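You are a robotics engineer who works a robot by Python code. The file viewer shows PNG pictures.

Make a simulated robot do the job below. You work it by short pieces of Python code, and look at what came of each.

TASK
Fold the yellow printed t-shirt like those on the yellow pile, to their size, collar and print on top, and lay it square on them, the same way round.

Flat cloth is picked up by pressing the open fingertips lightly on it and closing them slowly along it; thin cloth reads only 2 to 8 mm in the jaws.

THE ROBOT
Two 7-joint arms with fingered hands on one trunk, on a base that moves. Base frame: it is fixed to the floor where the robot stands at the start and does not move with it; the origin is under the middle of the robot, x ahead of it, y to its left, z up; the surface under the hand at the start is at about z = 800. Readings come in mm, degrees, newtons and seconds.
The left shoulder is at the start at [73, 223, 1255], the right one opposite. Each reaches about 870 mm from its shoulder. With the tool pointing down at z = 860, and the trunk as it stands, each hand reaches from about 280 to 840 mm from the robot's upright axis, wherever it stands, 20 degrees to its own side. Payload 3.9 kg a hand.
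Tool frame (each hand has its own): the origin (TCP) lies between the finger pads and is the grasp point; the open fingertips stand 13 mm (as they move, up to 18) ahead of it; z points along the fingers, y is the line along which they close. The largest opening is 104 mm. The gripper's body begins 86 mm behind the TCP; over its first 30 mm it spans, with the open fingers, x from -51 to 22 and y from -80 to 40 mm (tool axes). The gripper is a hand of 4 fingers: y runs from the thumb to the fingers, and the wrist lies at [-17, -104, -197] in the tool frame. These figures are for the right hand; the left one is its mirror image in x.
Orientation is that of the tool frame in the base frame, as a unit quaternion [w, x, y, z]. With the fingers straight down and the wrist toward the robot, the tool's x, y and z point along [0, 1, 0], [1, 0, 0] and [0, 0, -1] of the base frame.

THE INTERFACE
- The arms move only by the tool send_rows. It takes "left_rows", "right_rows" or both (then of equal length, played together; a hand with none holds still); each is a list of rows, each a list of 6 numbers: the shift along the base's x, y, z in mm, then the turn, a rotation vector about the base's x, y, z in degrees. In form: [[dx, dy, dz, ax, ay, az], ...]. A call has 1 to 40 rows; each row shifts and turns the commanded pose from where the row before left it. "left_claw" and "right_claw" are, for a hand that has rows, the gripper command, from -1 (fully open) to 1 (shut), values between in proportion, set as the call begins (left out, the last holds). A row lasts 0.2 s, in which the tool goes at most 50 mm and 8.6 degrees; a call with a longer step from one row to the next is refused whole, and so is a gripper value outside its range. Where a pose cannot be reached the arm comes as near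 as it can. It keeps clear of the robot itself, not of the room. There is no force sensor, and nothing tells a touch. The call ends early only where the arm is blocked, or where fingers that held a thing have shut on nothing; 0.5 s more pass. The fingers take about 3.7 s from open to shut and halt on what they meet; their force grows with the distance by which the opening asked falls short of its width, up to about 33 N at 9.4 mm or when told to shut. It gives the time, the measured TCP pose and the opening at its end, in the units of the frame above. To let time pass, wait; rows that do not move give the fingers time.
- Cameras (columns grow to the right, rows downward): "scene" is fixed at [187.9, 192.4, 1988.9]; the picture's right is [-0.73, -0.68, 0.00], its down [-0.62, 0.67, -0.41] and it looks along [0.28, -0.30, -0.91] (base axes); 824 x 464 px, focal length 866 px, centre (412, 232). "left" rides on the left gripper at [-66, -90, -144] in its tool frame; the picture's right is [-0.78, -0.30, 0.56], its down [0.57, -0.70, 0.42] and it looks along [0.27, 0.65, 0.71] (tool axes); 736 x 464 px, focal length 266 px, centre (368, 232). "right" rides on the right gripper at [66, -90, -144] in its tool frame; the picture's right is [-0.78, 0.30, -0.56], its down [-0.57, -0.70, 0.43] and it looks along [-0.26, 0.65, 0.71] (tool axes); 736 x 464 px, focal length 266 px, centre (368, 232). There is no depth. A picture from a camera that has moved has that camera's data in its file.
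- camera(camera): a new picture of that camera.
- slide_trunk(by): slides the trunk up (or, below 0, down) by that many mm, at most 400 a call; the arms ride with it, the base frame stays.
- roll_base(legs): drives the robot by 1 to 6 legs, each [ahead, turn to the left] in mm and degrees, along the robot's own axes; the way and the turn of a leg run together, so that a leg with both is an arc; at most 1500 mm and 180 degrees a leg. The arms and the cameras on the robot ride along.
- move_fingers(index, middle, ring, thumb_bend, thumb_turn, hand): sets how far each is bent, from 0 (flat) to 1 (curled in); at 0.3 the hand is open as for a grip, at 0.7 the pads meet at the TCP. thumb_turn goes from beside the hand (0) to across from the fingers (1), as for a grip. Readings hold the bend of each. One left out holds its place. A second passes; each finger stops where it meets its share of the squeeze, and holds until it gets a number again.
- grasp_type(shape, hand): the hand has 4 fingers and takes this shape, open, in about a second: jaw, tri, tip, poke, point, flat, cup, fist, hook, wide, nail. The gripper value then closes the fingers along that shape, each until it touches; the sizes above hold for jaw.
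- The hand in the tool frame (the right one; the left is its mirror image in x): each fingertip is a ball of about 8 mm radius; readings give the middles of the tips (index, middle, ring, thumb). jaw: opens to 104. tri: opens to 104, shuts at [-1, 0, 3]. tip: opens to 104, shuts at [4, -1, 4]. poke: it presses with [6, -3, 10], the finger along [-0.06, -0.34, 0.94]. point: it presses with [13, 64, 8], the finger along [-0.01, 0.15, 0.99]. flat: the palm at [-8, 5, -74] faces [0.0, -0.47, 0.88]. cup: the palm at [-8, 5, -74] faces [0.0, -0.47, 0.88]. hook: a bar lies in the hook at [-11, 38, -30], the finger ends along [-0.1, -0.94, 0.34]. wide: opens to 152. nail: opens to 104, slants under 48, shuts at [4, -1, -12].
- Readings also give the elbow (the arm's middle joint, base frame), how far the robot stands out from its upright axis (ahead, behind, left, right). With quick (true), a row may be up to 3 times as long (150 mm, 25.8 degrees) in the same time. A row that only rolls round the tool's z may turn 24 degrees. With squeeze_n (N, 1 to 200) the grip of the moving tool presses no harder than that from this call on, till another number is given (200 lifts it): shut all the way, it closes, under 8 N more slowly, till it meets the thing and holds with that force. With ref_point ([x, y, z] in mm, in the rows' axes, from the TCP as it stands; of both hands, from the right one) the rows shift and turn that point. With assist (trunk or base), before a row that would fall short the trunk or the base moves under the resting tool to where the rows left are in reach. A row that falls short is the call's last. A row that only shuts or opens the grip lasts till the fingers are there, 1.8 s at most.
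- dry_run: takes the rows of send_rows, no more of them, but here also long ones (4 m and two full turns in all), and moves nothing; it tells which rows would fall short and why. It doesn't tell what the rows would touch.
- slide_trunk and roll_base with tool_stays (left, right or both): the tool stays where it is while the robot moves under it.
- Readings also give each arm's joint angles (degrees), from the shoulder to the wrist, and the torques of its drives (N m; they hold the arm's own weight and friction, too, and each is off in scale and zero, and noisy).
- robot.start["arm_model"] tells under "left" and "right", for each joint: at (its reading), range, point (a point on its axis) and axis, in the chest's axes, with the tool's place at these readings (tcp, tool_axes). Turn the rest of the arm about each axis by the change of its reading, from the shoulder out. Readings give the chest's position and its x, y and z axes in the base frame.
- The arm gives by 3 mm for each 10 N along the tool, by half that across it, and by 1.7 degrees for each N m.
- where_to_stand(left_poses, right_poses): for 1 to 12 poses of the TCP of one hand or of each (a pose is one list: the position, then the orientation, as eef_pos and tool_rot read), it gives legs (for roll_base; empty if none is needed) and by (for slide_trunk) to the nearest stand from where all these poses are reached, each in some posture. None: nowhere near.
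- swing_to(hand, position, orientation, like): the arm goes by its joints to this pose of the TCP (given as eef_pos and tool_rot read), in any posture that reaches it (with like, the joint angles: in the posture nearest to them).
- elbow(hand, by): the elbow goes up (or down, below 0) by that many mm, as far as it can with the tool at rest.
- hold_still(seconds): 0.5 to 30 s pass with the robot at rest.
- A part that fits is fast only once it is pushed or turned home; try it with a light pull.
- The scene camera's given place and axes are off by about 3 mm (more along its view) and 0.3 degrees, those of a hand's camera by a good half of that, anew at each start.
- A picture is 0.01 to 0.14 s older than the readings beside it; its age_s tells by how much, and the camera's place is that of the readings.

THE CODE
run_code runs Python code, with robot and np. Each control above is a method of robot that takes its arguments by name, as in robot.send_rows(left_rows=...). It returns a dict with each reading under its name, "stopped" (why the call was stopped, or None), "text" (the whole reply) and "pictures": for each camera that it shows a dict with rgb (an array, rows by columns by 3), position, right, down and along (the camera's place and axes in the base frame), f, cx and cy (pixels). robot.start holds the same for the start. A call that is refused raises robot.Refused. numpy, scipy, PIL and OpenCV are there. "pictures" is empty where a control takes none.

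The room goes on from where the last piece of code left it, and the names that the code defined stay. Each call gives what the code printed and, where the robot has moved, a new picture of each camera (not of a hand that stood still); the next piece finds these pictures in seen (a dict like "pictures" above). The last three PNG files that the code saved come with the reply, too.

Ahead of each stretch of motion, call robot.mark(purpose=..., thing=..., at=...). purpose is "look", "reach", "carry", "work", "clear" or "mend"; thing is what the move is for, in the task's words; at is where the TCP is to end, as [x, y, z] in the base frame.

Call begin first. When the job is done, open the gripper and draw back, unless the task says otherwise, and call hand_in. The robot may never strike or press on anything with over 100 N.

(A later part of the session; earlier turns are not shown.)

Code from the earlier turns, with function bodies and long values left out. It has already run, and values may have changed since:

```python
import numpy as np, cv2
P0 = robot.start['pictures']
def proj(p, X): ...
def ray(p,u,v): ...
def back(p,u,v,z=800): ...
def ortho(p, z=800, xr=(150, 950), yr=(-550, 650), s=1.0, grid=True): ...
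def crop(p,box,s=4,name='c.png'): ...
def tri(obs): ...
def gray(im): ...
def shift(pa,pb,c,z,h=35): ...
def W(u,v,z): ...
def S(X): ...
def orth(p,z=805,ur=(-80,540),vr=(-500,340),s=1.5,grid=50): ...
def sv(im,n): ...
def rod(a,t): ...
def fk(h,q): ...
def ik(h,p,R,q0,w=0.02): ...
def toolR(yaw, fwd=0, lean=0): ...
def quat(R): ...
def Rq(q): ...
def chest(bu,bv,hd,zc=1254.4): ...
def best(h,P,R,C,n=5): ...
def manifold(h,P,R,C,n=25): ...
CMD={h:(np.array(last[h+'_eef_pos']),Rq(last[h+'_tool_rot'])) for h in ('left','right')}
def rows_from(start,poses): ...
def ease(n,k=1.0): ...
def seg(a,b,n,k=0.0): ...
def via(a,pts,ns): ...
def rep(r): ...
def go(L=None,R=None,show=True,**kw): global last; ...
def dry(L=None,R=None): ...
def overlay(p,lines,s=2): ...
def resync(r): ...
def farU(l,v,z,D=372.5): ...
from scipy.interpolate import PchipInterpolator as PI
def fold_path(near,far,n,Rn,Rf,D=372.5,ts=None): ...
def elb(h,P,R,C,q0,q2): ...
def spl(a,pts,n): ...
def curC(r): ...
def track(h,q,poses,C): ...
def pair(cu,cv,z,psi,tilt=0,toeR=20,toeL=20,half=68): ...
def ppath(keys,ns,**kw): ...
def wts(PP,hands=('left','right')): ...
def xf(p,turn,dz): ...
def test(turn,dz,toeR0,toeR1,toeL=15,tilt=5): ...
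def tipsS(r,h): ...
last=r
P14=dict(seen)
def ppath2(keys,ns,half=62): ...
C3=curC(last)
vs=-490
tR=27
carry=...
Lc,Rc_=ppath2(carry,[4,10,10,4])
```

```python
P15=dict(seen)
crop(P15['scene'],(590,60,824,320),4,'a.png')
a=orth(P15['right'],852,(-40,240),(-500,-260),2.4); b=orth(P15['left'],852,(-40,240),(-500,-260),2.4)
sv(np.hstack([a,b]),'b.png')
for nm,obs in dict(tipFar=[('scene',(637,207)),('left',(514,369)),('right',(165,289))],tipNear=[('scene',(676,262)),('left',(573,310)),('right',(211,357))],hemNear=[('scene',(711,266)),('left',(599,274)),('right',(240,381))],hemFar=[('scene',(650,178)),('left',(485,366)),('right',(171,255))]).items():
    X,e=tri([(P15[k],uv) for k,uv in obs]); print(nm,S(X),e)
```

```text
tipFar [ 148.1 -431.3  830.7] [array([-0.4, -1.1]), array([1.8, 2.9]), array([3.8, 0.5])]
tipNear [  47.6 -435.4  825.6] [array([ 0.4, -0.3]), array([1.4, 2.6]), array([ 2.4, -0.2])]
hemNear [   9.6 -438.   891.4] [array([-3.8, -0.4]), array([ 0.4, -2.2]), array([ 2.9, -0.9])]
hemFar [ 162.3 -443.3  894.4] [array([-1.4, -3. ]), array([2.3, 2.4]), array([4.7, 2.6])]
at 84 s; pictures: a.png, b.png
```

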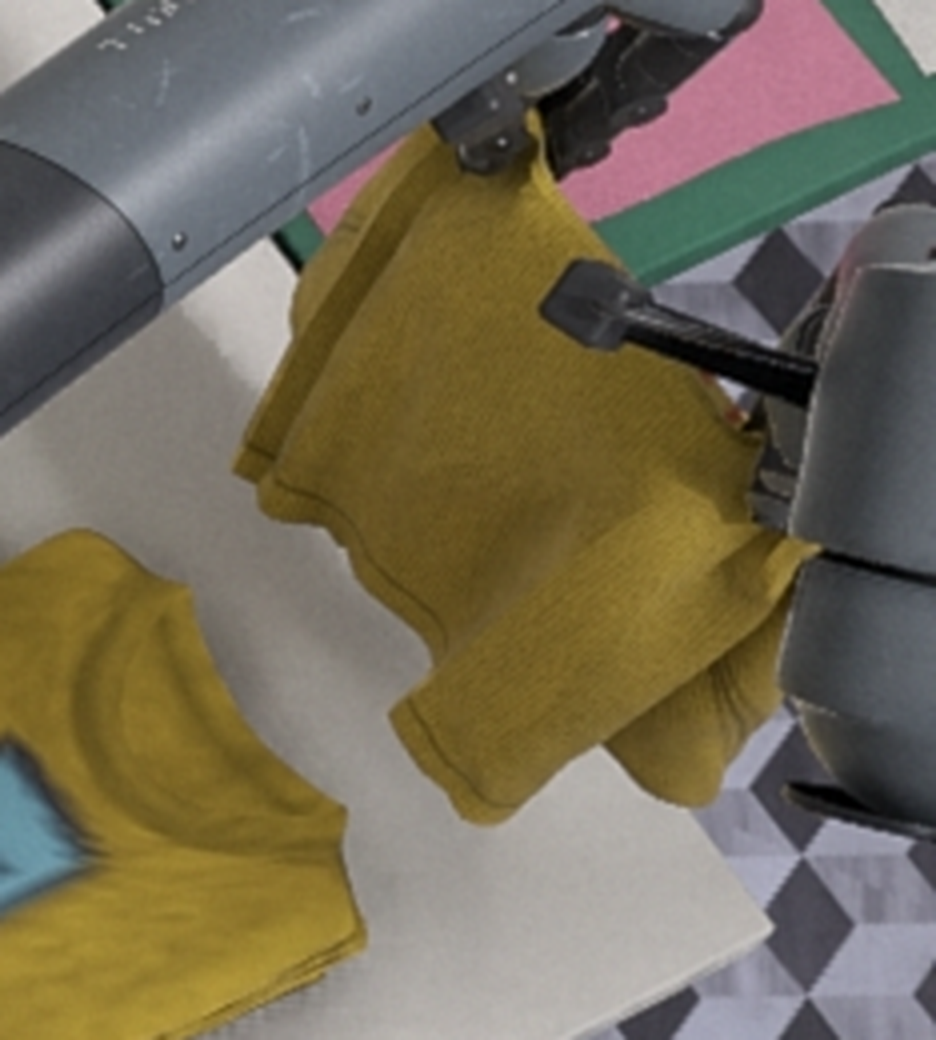

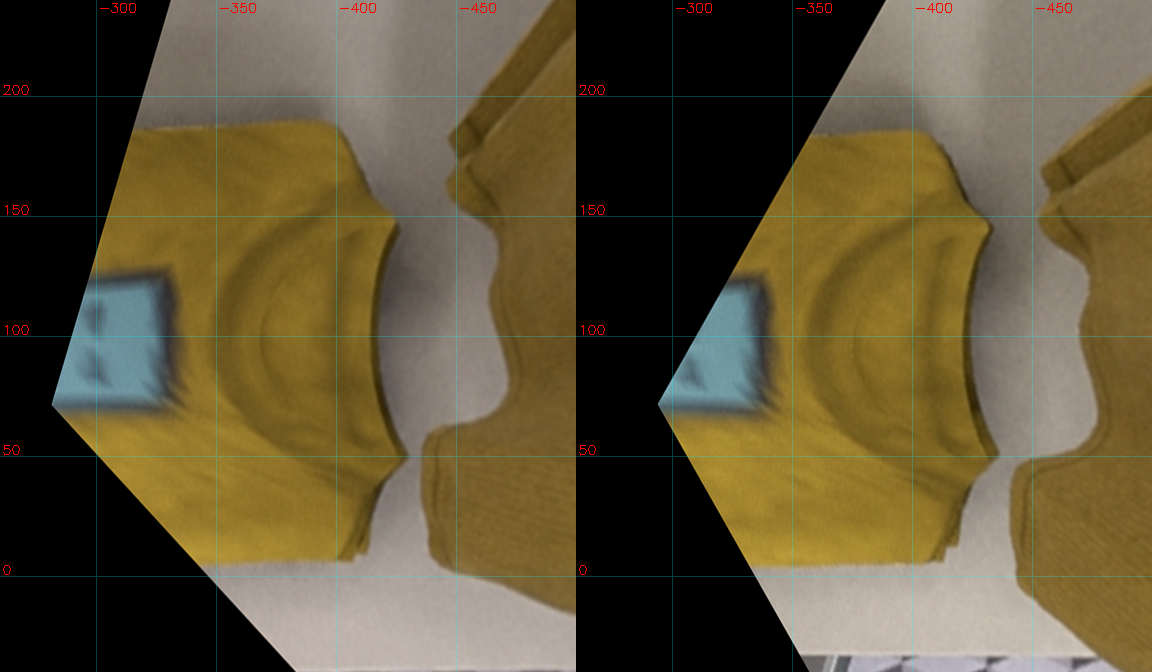

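```python
lay=[carry[-1],(95,-483,1036,-89.5,0,tR,15),(95,-410,1012,-89.5,0,tR,15),(95,-330,948,-89.5,0,tR,15),(95,-264,904,-89.5,4,tR,15),(95,-229,893,-89.5,8,tR,15)]
Ll,Rl=ppath2(lay,[4,6,8,6,5])
d=dry(Ll,Rl)
if 'every row is in reach' in d['text']: r=go(Ll[:18],Rl[:18])
```

```text
every row is in reach
left fingertips at the last pose, as now bent (base frame): [[396.0, -258.0, 889.0], [409.0, -269.0, 890.0], [428.0, -275.0, 894.0], [412.0, -248.0, 889.0]]
right fingertips at the last pose, as now bent (base frame): [[295.0, -222.0, 889.0], [277.0, -227.0, 890.0], [258.0, -223.0, 895.0], [281.0, -209.0, 889.0]]
t 89.2 stopped None chest z 1399.9 base [1.1, 1.9, -36.4]
left tcp [ 155.7 -327.7  948. ] err [-1.3  1.8  0. ] w 0.0 elbow [  38.   79. 1199.] tipz [943.  944.2 947.2 945.1]
   q [38.8, 23.3, -57.7, 86.8, 64.3, -56.1, -34.5] tq [21.16, 0.5, 8.79, 3.62, -0.72, 0.62, -0.21] bend [0.68, 0.7, 0.71, 0.7, 1.0]
right tcp [  33.7 -329.3  948.8] err [0.7 1.2 0.8] w 0.0 elbow [-247. -516. 1164.] tipz [944.  943.5 948.  944.9]
   q [18.3, 34.9, -73.6, 115.8, -4.4, -106.8, 121.3] tq [4.6, -0.05, 5.49, 4.83, -1.09, -0.43, -0.03] bend [0.69, 0.68, 0.71, 0.7, 1.0]
at 89 s; pictures: scene, right, left
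```

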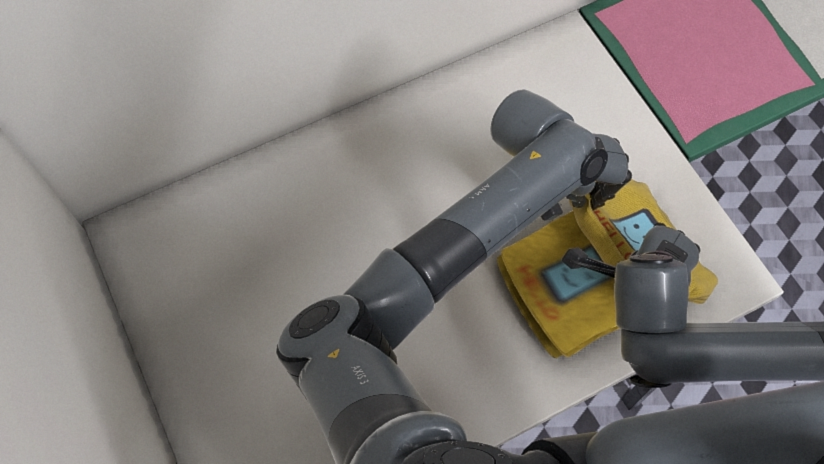

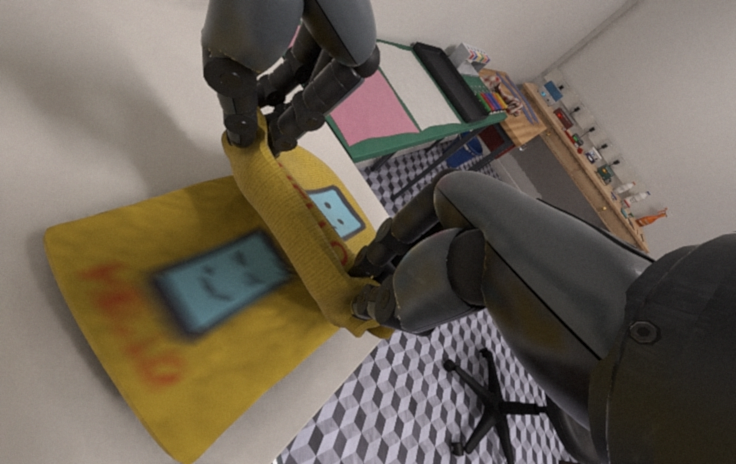

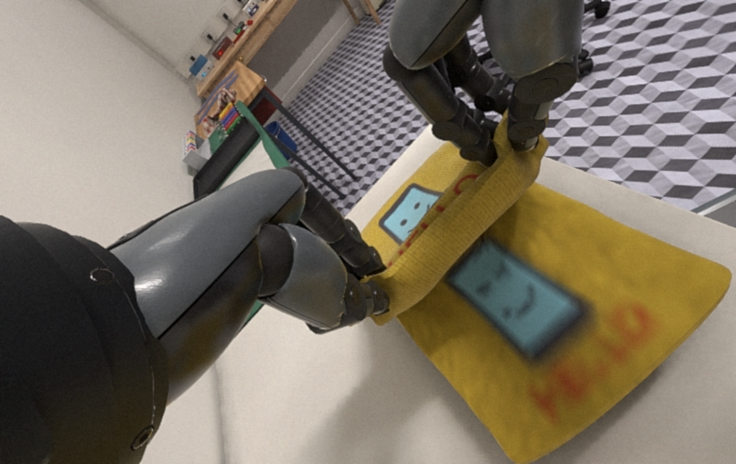

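```python
P16=dict(seen)
a=orth(P16['right'],858,(-40,240),(-400,-160),2.4); b=orth(P16['left'],858,(-40,240),(-400,-160),2.4)
sv(np.hstack([a,b]),'b.png')
for nm,obs in dict(far=[('scene',(503,249)),('right',(46,229))],near=[('scene',(565,353)),('left',(731,271))],phoneC=[('left',(537,359)),('right',(153,276))],phoneD=[('left',(591,313)),('right',(190,339))]).items():
    X,e=tri([((P0[k] if k=='scene' else P16[k]),uv) for k,uv in obs]); print(nm,S(X),e)
```

```text
far [ 168.5 -210.5  869.2] [array([ 0.1, -1.9]), array([-1. ,  4.3])]
near [   0.5 -216.3  845.8] [array([ 1.4, -0.1]), array([2.7, 3.1])]
phoneC [ 116.9 -245.3  874.6] [array([2.2, 2.2]), array([ 2.8, -1.1])]
phoneD [  69.6 -246.3  855.3] [array([1.4, 1.1]), array([ 1.5, -0.8])]
at 89 s; pictures: b.png
```

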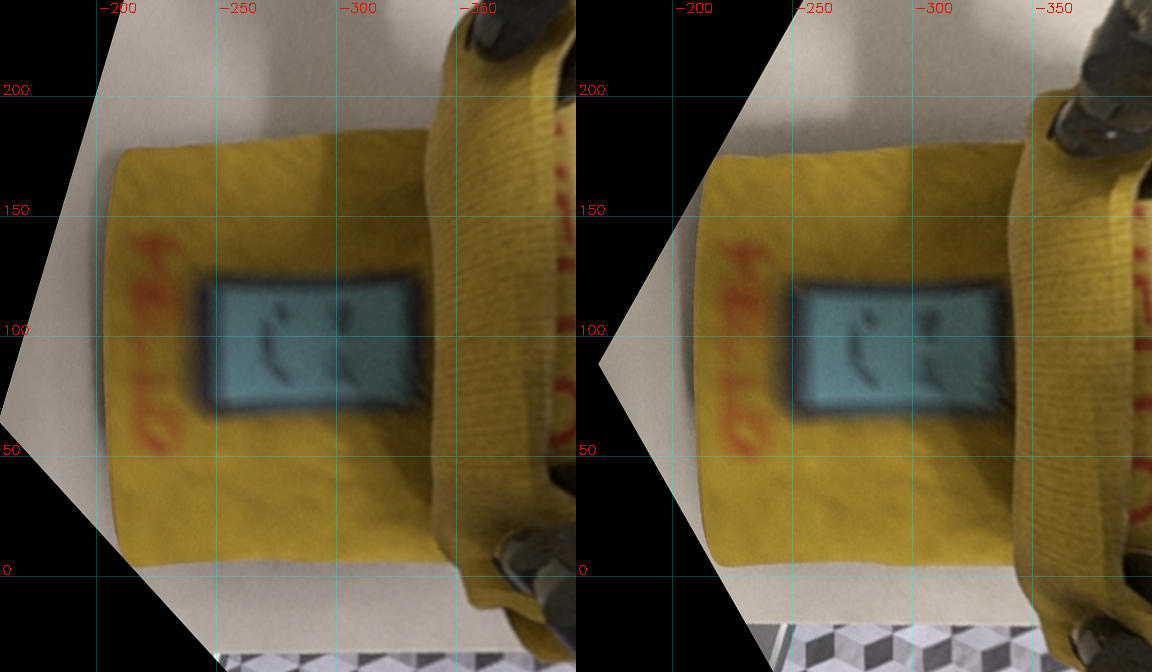

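```python
lay2=[(95,-330,948,-89.5,0,tR,15),(94.5,-264,904,-89.5,4,tR,15),(94,-229,892,-89.5,8,tR,15)]
Ll,Rl=ppath2(lay2,[6,5])
d=dry(Ll,Rl)
if 'every row is in reach' in d['text']: r=go(Ll,Rl)
```

```text
every row is in reach
left fingertips at the last pose, as now bent (base frame): [[395.0, -258.0, 888.0], [408.0, -269.0, 889.0], [427.0, -275.0, 893.0], [411.0, -248.0, 888.0]]
right fingertips at the last pose, as now bent (base frame): [[294.0, -222.0, 888.0], [276.0, -227.0, 890.0], [257.0, -223.0, 894.0], [280.0, -209.0, 888.0]]
t 93.3 stopped None chest z 1399.9 base [1.1, 1.9, -36.4]
left tcp [ 154.8 -227.2  892.6] err [-1.2  1.2  0.6] w 0.0 elbow [  -2.  165. 1186.] tipz [888.2 890.1 893.1 888.1]
   q [24.8, 35.9, -52.2, 92.5, 76.2, -47.3, -55.0] tq [17.34, 3.57, 8.65, 3.63, -0.53, 0.58, -0.21] bend [0.68, 0.7, 0.71, 0.7, 1.0]
right tcp [  32.4 -229.3  893.2] err [0.4 0.2 1.2] w 0.0 elbow [-203. -413. 1133.] tipz [888.3 890.7 894.8 888.8]
   q [21.9, 12.3, -85.0, 90.4, -8.6, -112.0, 128.6] tq [4.82, -3.75, 4.17, 4.79, -0.85, -0.51, -0.08] bend [0.69, 0.68, 0.71, 0.7, 1.0]
at 93 s; pictures: scene, right, left
```

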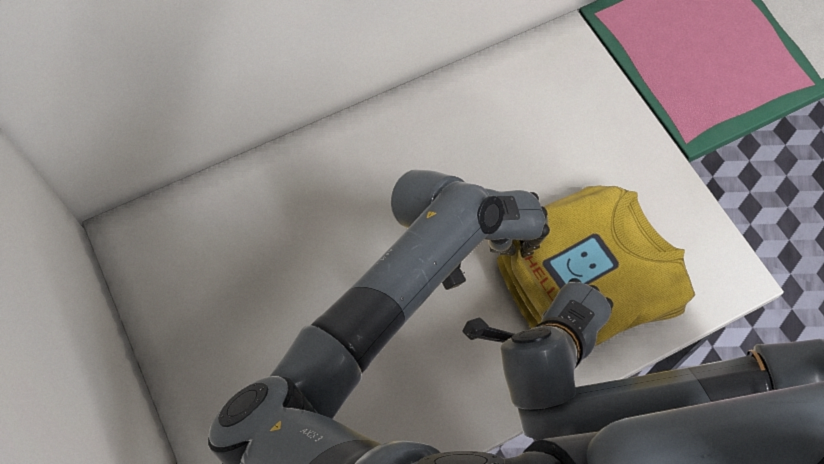

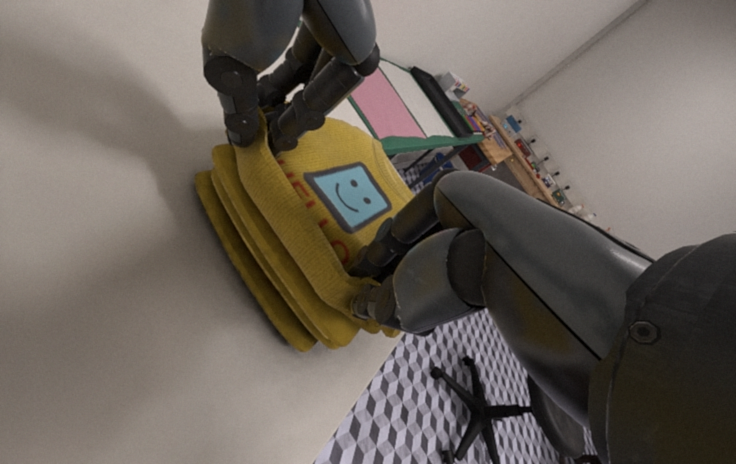

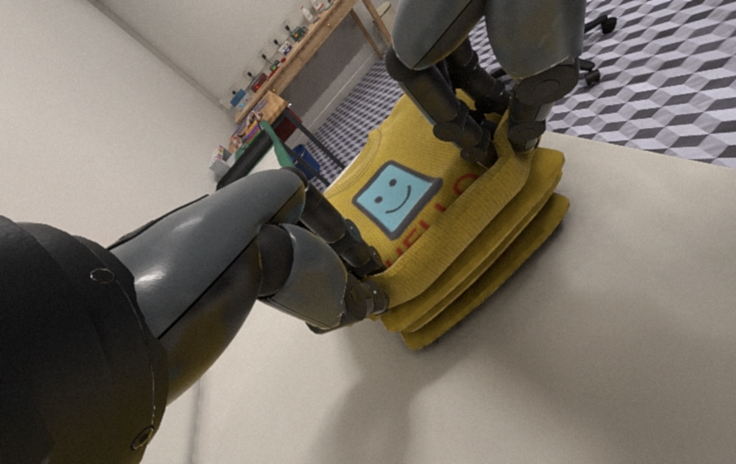

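```python
P17=dict(seen)
def outline(p,z,ur,vr,s):
    im=orth(p,z,ur,vr,s,0); hsv=cv2.cvtColor(im,cv2.COLOR_RGB2HSV)
    m=((hsv[...,1]>110)&(hsv[...,0]>15)&(hsv[...,0]<35)).astype(np.uint8)
    cs,_=cv2.findContours(m,cv2.RETR_EXTERNAL,cv2.CHAIN_APPROX_NONE); return max(cs,key=cv2.contourArea)
ur=(-50,240); vr=(-480,-160)
im=orth(P17['scene'],878,ur,vr,3.2); cv2.drawContours(im,[outline(P14['scene'],855,ur,vr,3.2)],-1,(255,0,0),1); sv(im,'a.png')
crop(P17['left'],(300,80,600,370),3,'b.png'); crop(P17['right'],(180,90,460,370),3,'c.png')
for nm,obs in dict(tipFar=[('scene',(637,192)),('left',(370,134)),('right',(381,141))],smile=[('scene',(576,271)),('left',(402,201)),('right',(346,206))]).items():
    X,e=tri([(P17[k],uv) for k,uv in obs]); print(nm,S(X),e)
```

```text
tipFar [ 113.4 -367.8  915.8] [array([-10.7,  26.2]), array([-40.5,  26.5]), array([26.7, 12. ])]
smile [  93.3 -281.8  876.3] [array([-0.6, -3.2]), array([ 4.8, -0.7]), array([1.2, 0.5])]
at 93 s; pictures: a.png, b.png, c.png
```

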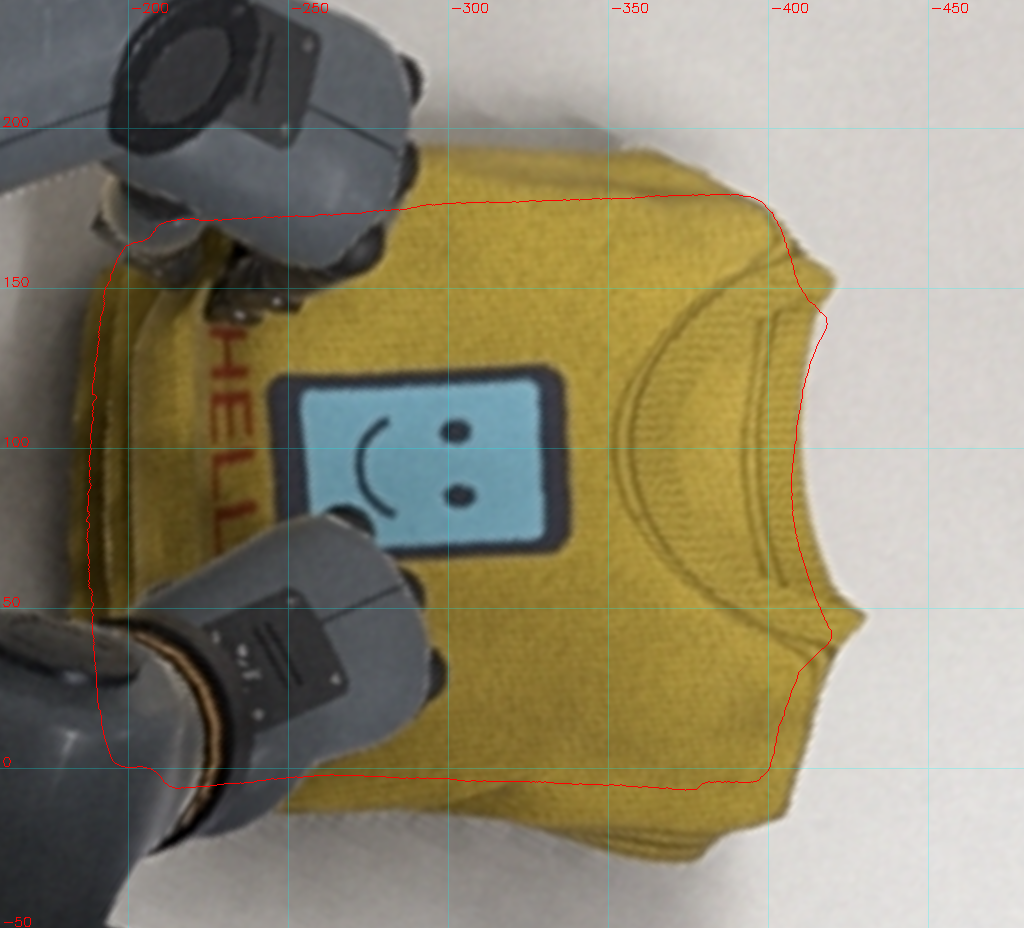

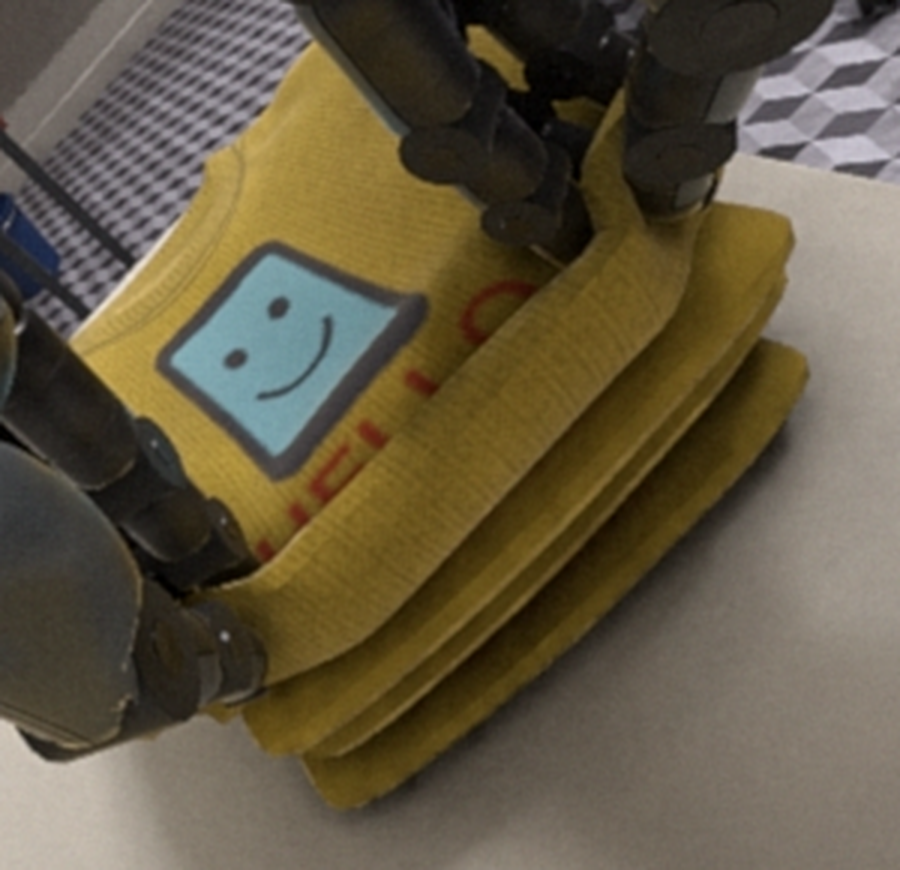

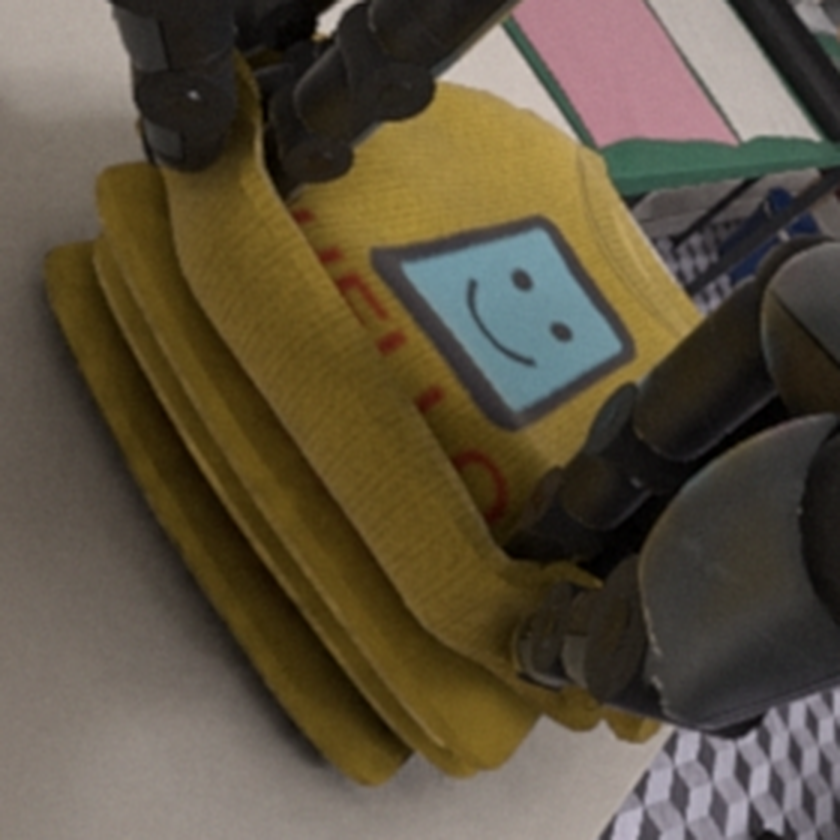

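```python
import time; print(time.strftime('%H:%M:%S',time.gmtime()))
fin=pair(93.5,-223,892,-91.3,8,toeR=29,toeL=15,half=62)
La=seg(CMD['left'],fin[0],3); Ra=seg(CMD['right'],fin[1],3)
o1=pair(93.5,-216,897,-91.3,8,toeR=29,toeL=15,half=62)
o2=pair(93.5,-208,925,-91.3,4,toeR=32,toeL=15,half=64)
o3=pair(98,-195,975,-91.3,0,toeR=42,toeL=10,half=75)
Lb=via(fin[0],[o1[0],o2[0],o3[0]],[6,3,3]); Rb=via(fin[1],[o1[1],o2[1],o3[1]],[6,3,3])
d=dry(La+Lb,Ra+Rb)
if 'every row is in reach' in d['text']:
    r=go(La,Ra,show=False)
    if not r['stopped']:
        robot.mark(purpose='clear',thing='yellow t-shirt, let go on the pile',at=[float(x) for x in o3[0][0]])
        r=go(Lb,Rb,left_claw=0.25,right_claw=0.25)
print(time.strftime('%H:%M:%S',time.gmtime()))
```

```text
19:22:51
every row is in reach
left fingertips at the last pose, as now bent (base frame): [[422.0, -233.0, 971.0], [436.0, -244.0, 971.0], [455.0, -250.0, 975.0], [437.0, -223.0, 973.0]]
right fingertips at the last pose, as now bent (base frame): [[299.0, -183.0, 971.0], [283.0, -193.0, 971.0], [263.0, -193.0, 975.0], [282.0, -173.0, 973.0]]
t 97.3 stopped None chest z 1399.7 base [1.1, 1.9, -36.4]
left tcp [ 172.6 -194.8  975.4] err [-0.4  1.9  0.4] w 39.2 elbow [  17.  196. 1221.] tipz [971.  971.6 975.9 972.7]
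   q [28.4, 44.9, -49.3, 106.3, 71.4, -58.0, -37.1] tq [17.63, 2.82, 8.26, 3.98, -0.27, 0.35, -0.04] bend [0.55, 0.55, 0.55, 0.55, 1.0]
right tcp [  23.3 -192.2  975.9] err [0.2 1.1 0.9] w 39.4 elbow [-200. -440. 1141.] tipz [971.4 971.4 975.7 973.2]
   q [23.6, 17.5, -83.9, 111.2, -7.7, -114.0, 117.5] tq [4.93, -3.69, 5.65, 5.06, -1.62, -0.27, 0.07] bend [0.55, 0.55, 0.55, 0.55, 1.0]
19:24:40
at 97 s; pictures: scene, right, left
```

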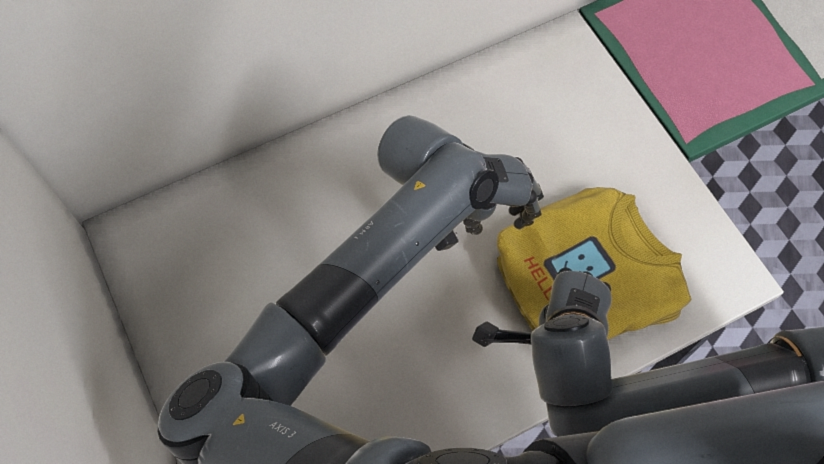

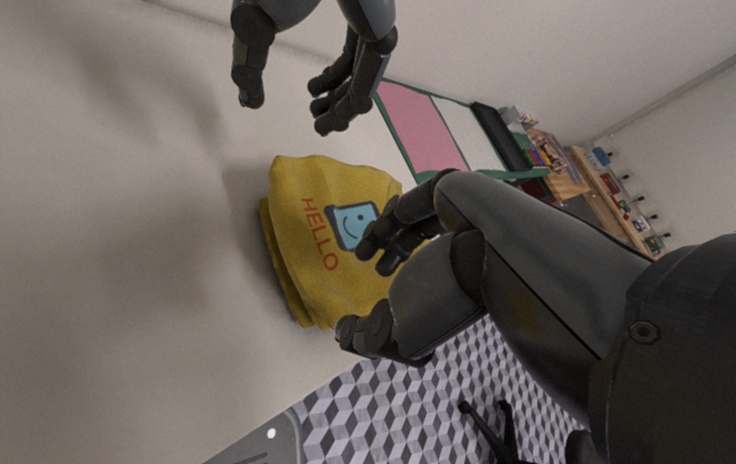

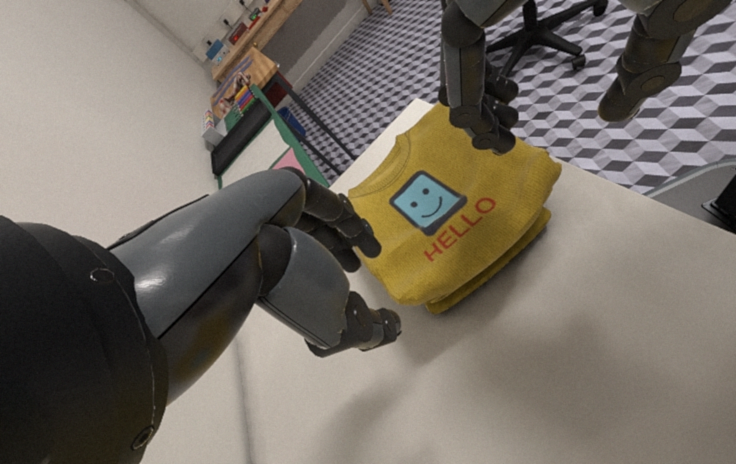

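```python
P18=dict(seen)
im=orth(P18['scene'],872,ur,vr,3.2); cv2.drawContours(im,[outline(P14['scene'],855,ur,vr,3.2)],-1,(255,0,0),1); sv(im,'a.png')
a=orth(P18['left'],872,ur,vr,2); b=orth(P18['right'],872,ur,vr,2); sv(np.hstack([a,b]),'b.png')
c1=cv2.resize(P18['left']['rgb'][80:330,320:580],None,fx=3,fy=3,interpolation=cv2.INTER_CUBIC); c2=cv2.resize(P18['right']['rgb'][110:360,230:450],None,fx=3,fy=3,interpolation=cv2.INTER_CUBIC)
sv(np.hstack([c1,c2]),'c.png')
```

```text
at 97 s; pictures: a.png, b.png, c.png
```

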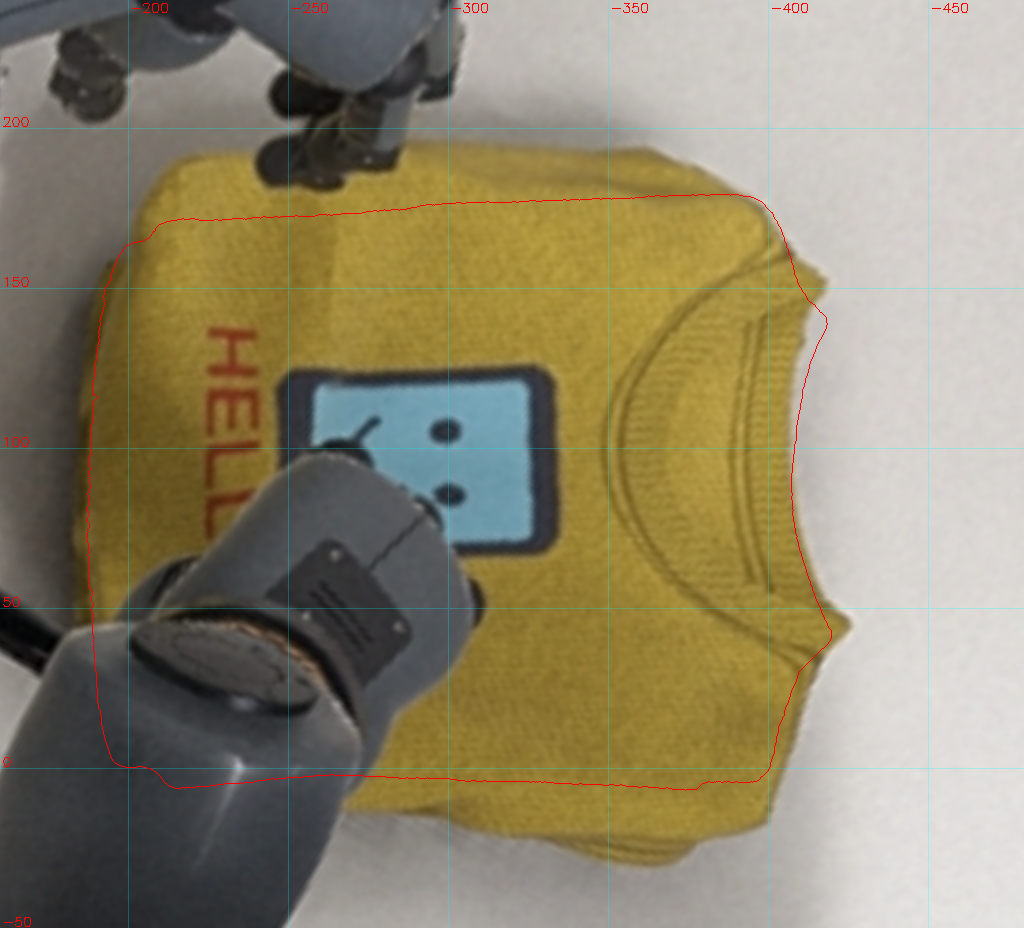

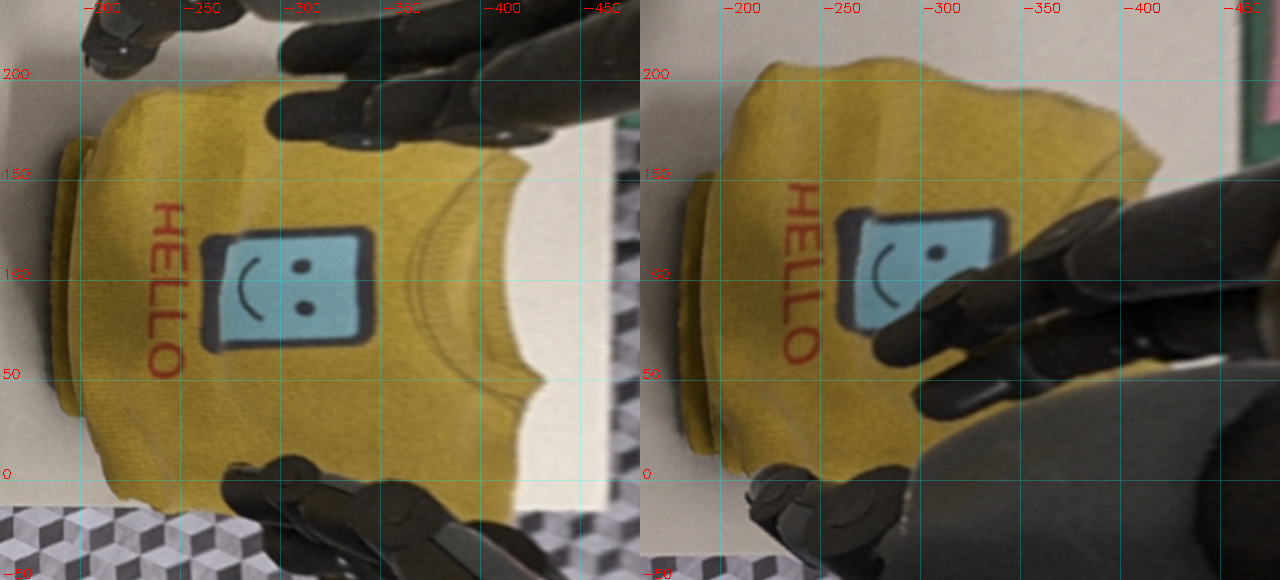

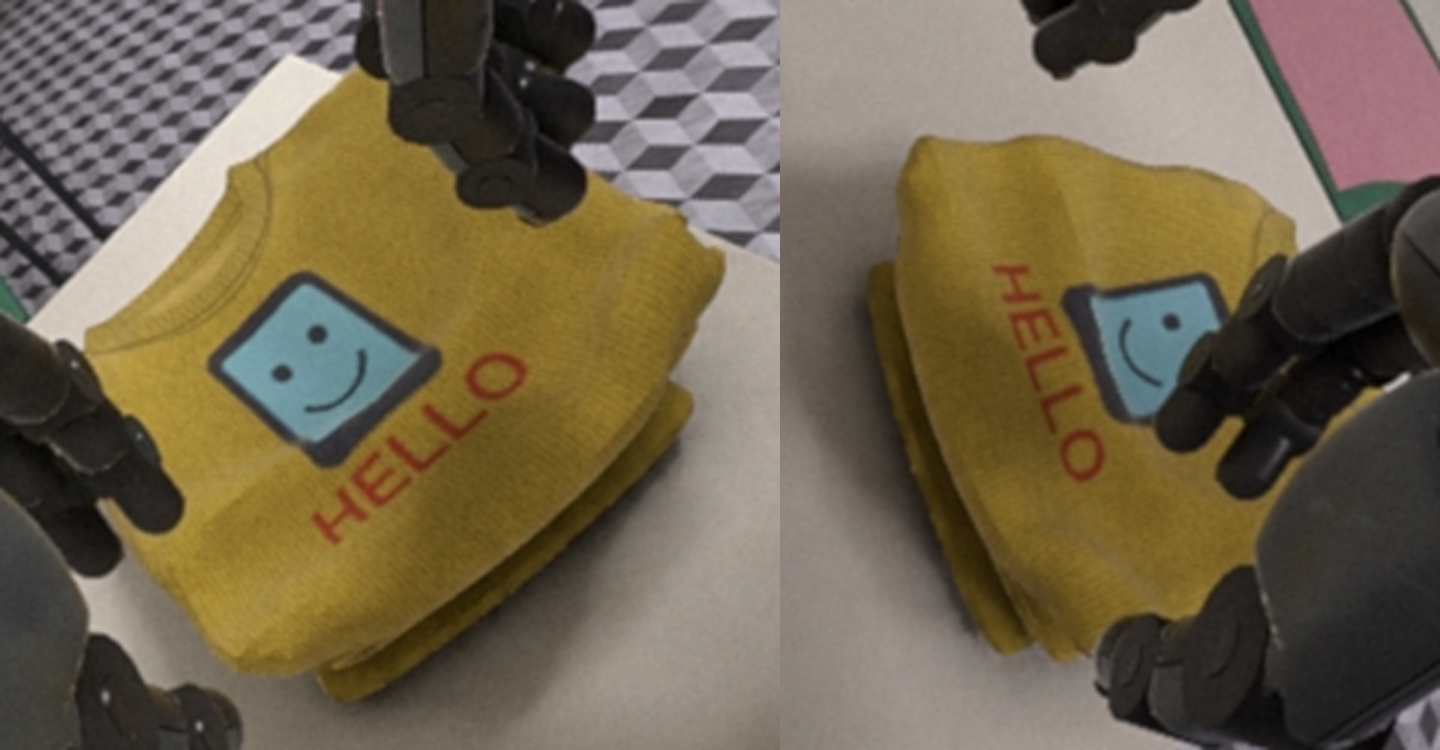

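```python
robot.mark(purpose='mend',thing='yellow t-shirt, ease the overhanging sides in',at=[float(x) for x in W(5,-355,880)])
La=spl(CMD['left'],[(W(182,-260,965),toolR(-80)),(W(186,-325,935),toolR(-60))],10)
Ra=spl(CMD['right'],[(W(5,-275,965),toolR(-25)),(W(-5,-355,930),toolR(0))],10)
d=dry(La+[(W(175,-325,875),toolR(-60)),(W(152,-325,875),toolR(-60))],Ra+[(W(12,-355,870),toolR(0)),(W(38,-355,872),toolR(0))])
o=track('left',np.array(last['left_joint angles']),La,C3); print([np.round(x[2][3]).tolist() for x in o[1::2]])
if 'every row is in reach' in d['text']: r=go(La,Ra,left_claw=0.85,right_claw=0.85)
```

```text
every row is in reach
left fingertips at the last pose, as now bent (base frame): [[363.0, -374.0, 871.0], [383.0, -371.0, 871.0], [403.0, -367.0, 876.0], [362.0, -317.0, 873.0]]
right fingertips at the last pose, as now bent (base frame): [[278.0, -337.0, 869.0], [271.0, -356.0, 869.0], [264.0, -376.0, 873.0], [223.0, -327.0, 870.0]]
[[15.0, 180.0, 1207.0], [9.0, 161.0, 1191.0], [0.0, 137.0, 1176.0], [-11.0, 109.0, 1162.0], [-24.0, 78.0, 1151.0]]
t 100.0 stopped None chest z 1400.2 base [1.1, 1.9, -36.4]
left tcp [ 184.9 -323.3  935.4] err [-1.1  1.7  0.4] w 7.7 elbow [ -21.   79. 1153.] tipz [931.6 931.5 935.1 932.4]
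   q [25.6, 17.3, -53.7, 88.5, 20.2, -53.4, 17.2] tq [17.64, -1.45, 5.98, 5.39, -0.61, 0.53, -0.09] bend [0.67, 0.67, 0.67, 0.67, 1.0]
right tcp [  -5.7 -354.5  931.5] err [-0.7  0.5  1.5] w 7.9 elbow [-275. -626. 1295.] tipz [928.  927.7 931.7 929.5]
   q [29.6, 68.8, -94.2, 126.1, -16.1, -52.0, 94.8] tq [5.62, 3.2, 7.13, 4.5, -1.14, -0.01, 0.09] bend [0.67, 0.67, 0.67, 0.67, 1.0]
at 100 s; pictures: scene, right, left
```

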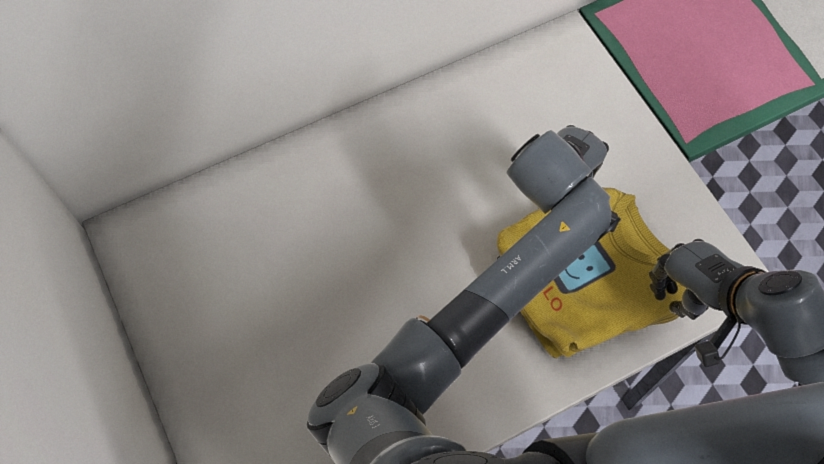

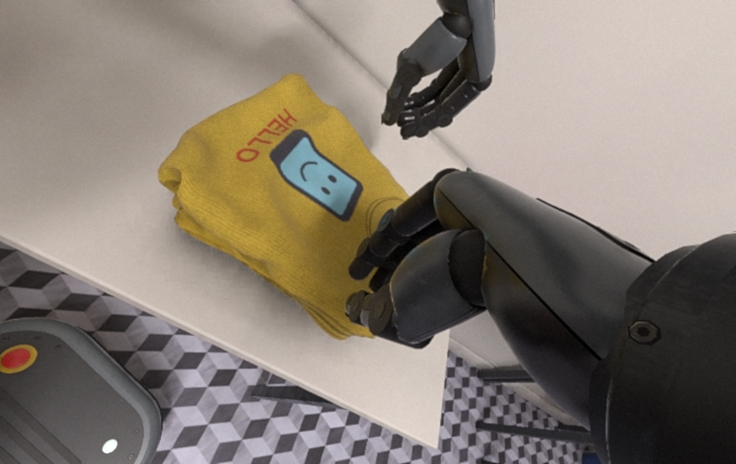

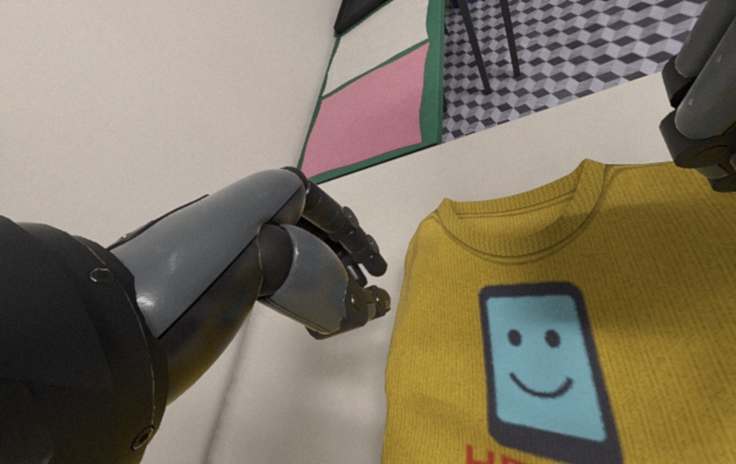

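```python
P19=dict(seen)
crop(P19['right'],(140,60,440,360),4,'a.png')
a=orth(P19['left'],868,ur,vr,2); b=orth(P19['right'],868,ur,vr,2); sv(np.hstack([a,b]),'b.png')
im=orth(P19['scene'],868,ur,vr,3.2); cv2.drawContours(im,[outline(P14['scene'],855,ur,vr,3.2)],-1,(255,0,0),1); sv(im,'c.png')
for nm,obs in dict(eyeL=[(P19['left'],(515,338)),(P19['right'],(332,180)),(P18['scene'],(578,257))],
                   tipFar=[(P19['left'],(444,199)),(P18['scene'],(634,196)),(P18['left'],(349,190))],
                   tipNear=[(P19['left'],(586,159)),(P18['scene'],(681,255)),(P18['left'],(397,137))],
                   foldNear=[(P19['right'],(160,178)),(P19['scene'],(566,356)),(P18['left'],(561,165))],
                   foldFar=[(P19['right'],(293,73)),(P18['scene'],(502,232)),(P18['left'],(402,304)),(P18['right'],(278,156))],
                   bulge=[(P19['right'],(340,339)),(P18['scene'],(674,320))]).items():
    X,e=tri(obs); print(nm,S(X),e)
```

```text
eyeL [ 109.2 -299.7  876.3] [array([2.4, 5.6]), array([-3.3,  1.1]), array([ 2.4, -4.1])]
tipFar [ 154.5 -417.6  876. ] [array([3.8, 2.3]), array([-0.5, -3.4]), array([ 0.5, -0.9])]
tipNear [  48.7 -432.   866.8] [array([6. , 2.7]), array([ 1.1, -4. ]), array([1. , 0.4])]
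foldNear [  -2.6 -207.1  886.9] [array([-7.5,  4.7]), array([ 0.8, -6.8]), array([6.4, 0.4])]
foldFar [ 179.8 -207.7  903.8] [array([ 2.5, -0.5]), array([-2.4, -0.6]), array([ 1.2, -1.7]), array([0.4, 2.3])]
bulge [ -36.4 -354.6  905.9] [array([-9.6, -4.3]), array([ 4.7, -2.6])]
at 100 s; pictures: a.png, b.png, c.png
```

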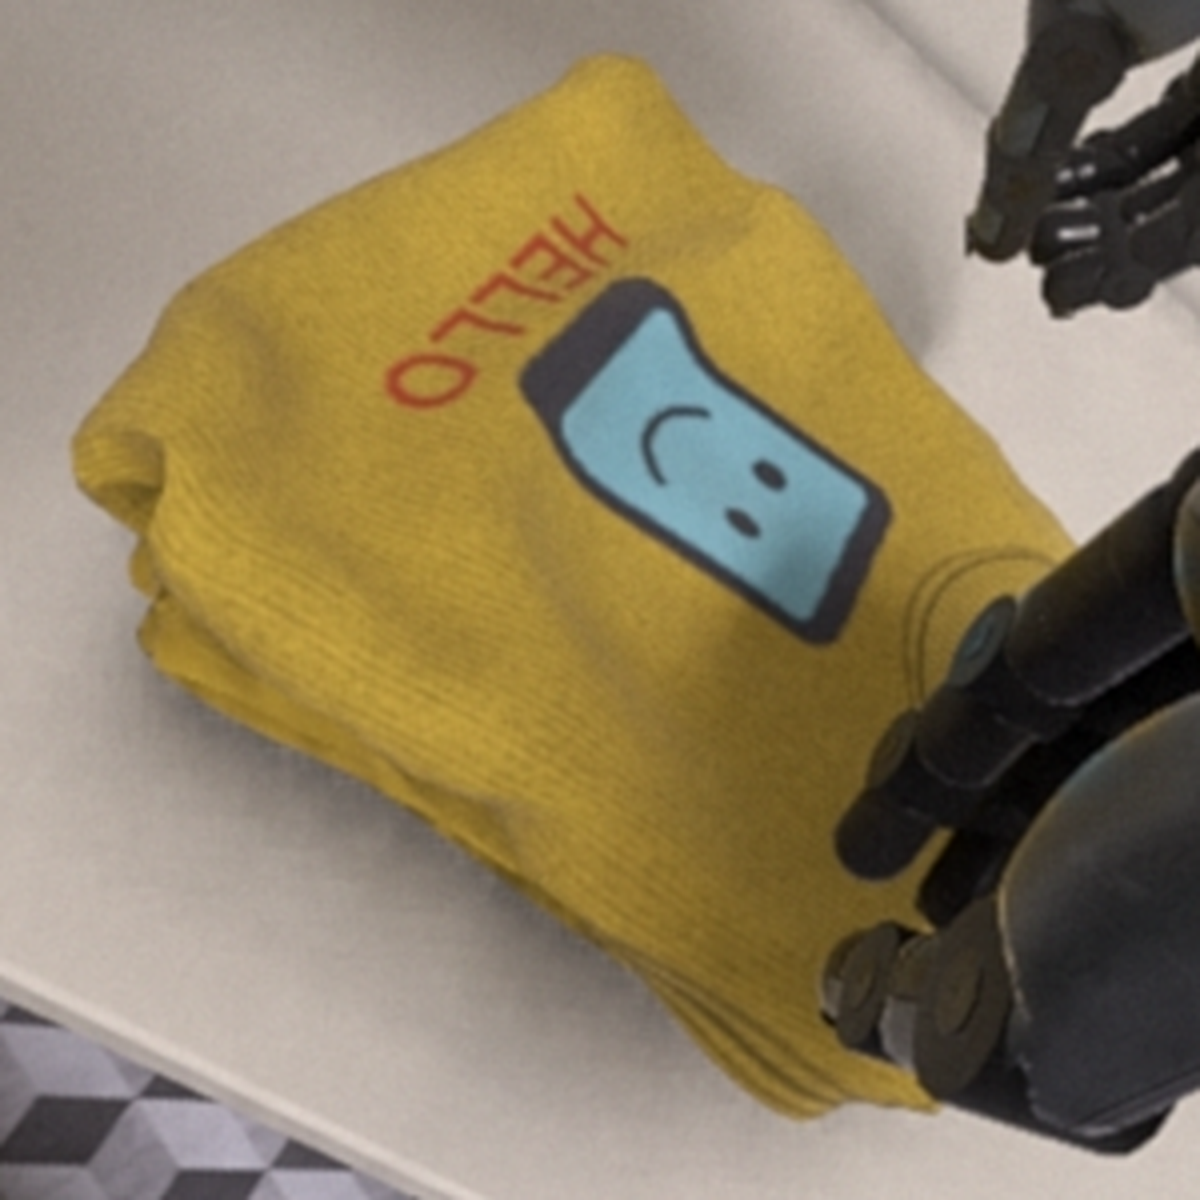

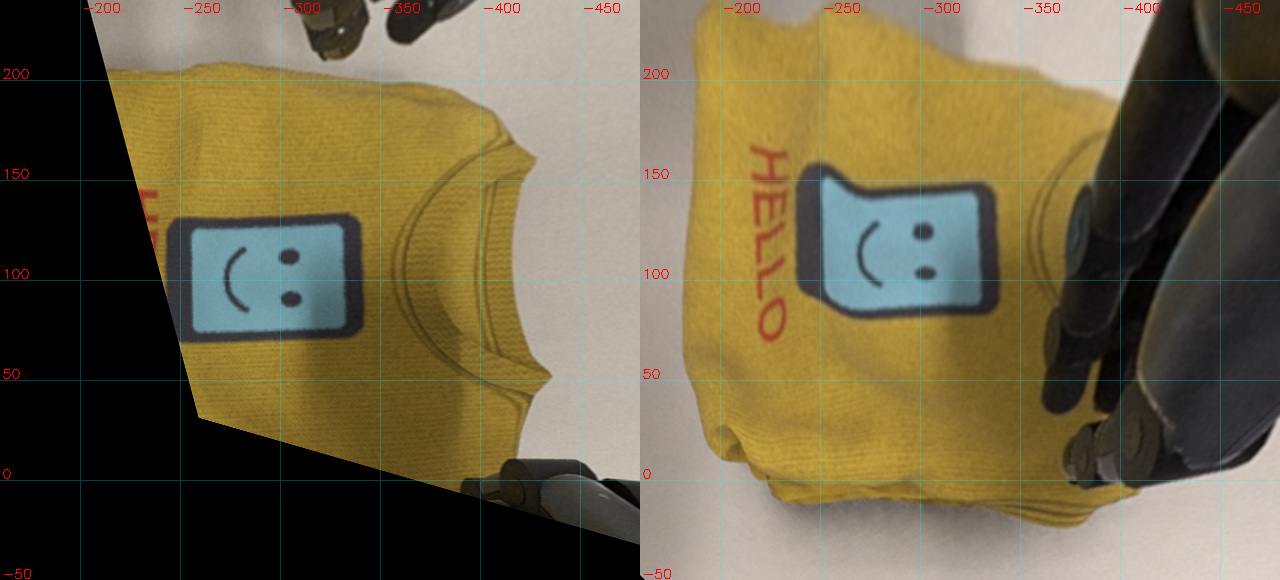

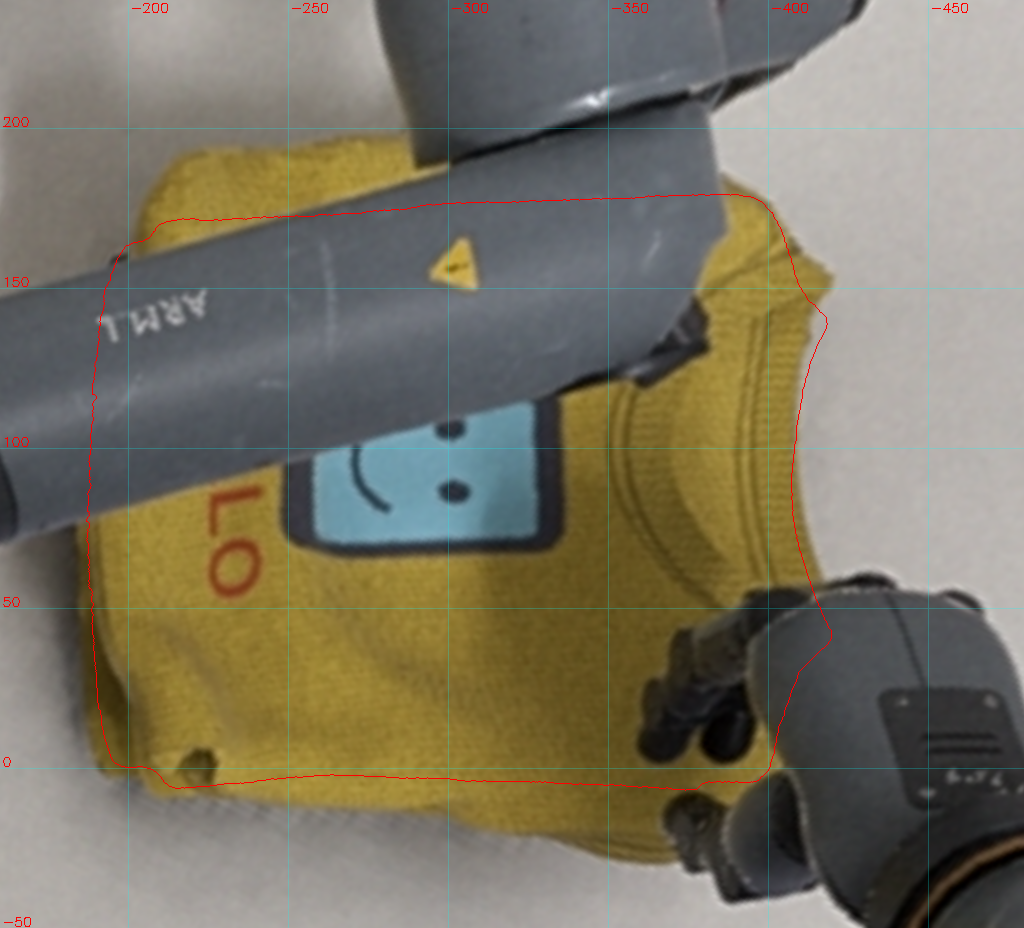

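```python
RRm=toolR(0,15); RLm=toolR(-60)
La=via(CMD['left'],[(W(171,-325,900),RLm),(W(169,-325,881),RLm)],[4,3])
Ra=via(CMD['right'],[(W(-10,-358,895),RRm),(W(-10,-358,869),RRm)],[4,3])
d=dry(La+[(W(157,-325,881),RLm)],Ra+[(W(17,-358,870),RRm)])
if 'every row is in reach' in d['text']:
    r=go(La,Ra,right_claw=0.33); print(tipsS(r,'left'),tipsS(r,'right'))
```

```text
every row is in reach
left fingertips at the last pose, as now bent (base frame): [[366.0, -360.0, 877.0], [385.0, -356.0, 877.0], [404.0, -354.0, 881.0], [370.0, -336.0, 878.0]]
right fingertips at the last pose, as now bent (base frame): [[243.0, -329.0, 870.0], [237.0, -347.0, 870.0], [229.0, -365.0, 874.0], [218.0, -329.0, 865.0]]
t 101.8 stopped None chest z 1400.5 base [1.1, 1.9, -36.4]
left tcp [ 168.1 -323.   883.5] err [-0.9  2.   2.5] w 7.7 elbow [ -39.   72. 1144.] tipz [879.8 879.6 883.3 880.9]
   q [22.7, 14.6, -56.1, 81.1, 16.2, -46.0, 17.7] tq [13.08, -2.37, 3.57, 4.87, -0.32, 0.31, -0.03] bend [0.68, 0.67, 0.67, 0.67, 1.0]
right tcp [  -9.7 -356.8  876.1] err [0.3 1.2 7.1] w 34.1 elbow [-310. -602. 1246.] tipz [879.3 880.4 883.2 866.2]
   q [16.0, 61.5, -89.7, 107.1, -52.9, -47.7, 117.7] tq [0.93, 3.4, 0.41, 1.36, 0.92, 1.03, 0.01] bend [0.57, 0.57, 0.57, 0.57, 1.0]
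[[ 167.1 -336.5  879.8]
 [ 183.6 -327.3  879.6]
 [ 199.6 -317.7  883.3]
 [ 163.  -312.1  880.9]] [[  15.5 -347.7  879.3]
 [  16.3 -367.8  880.4]
 [  14.8 -389.4  883.2]
 [ -33.8 -357.7  866.2]]
at 102 s; pictures: scene, right, left
```

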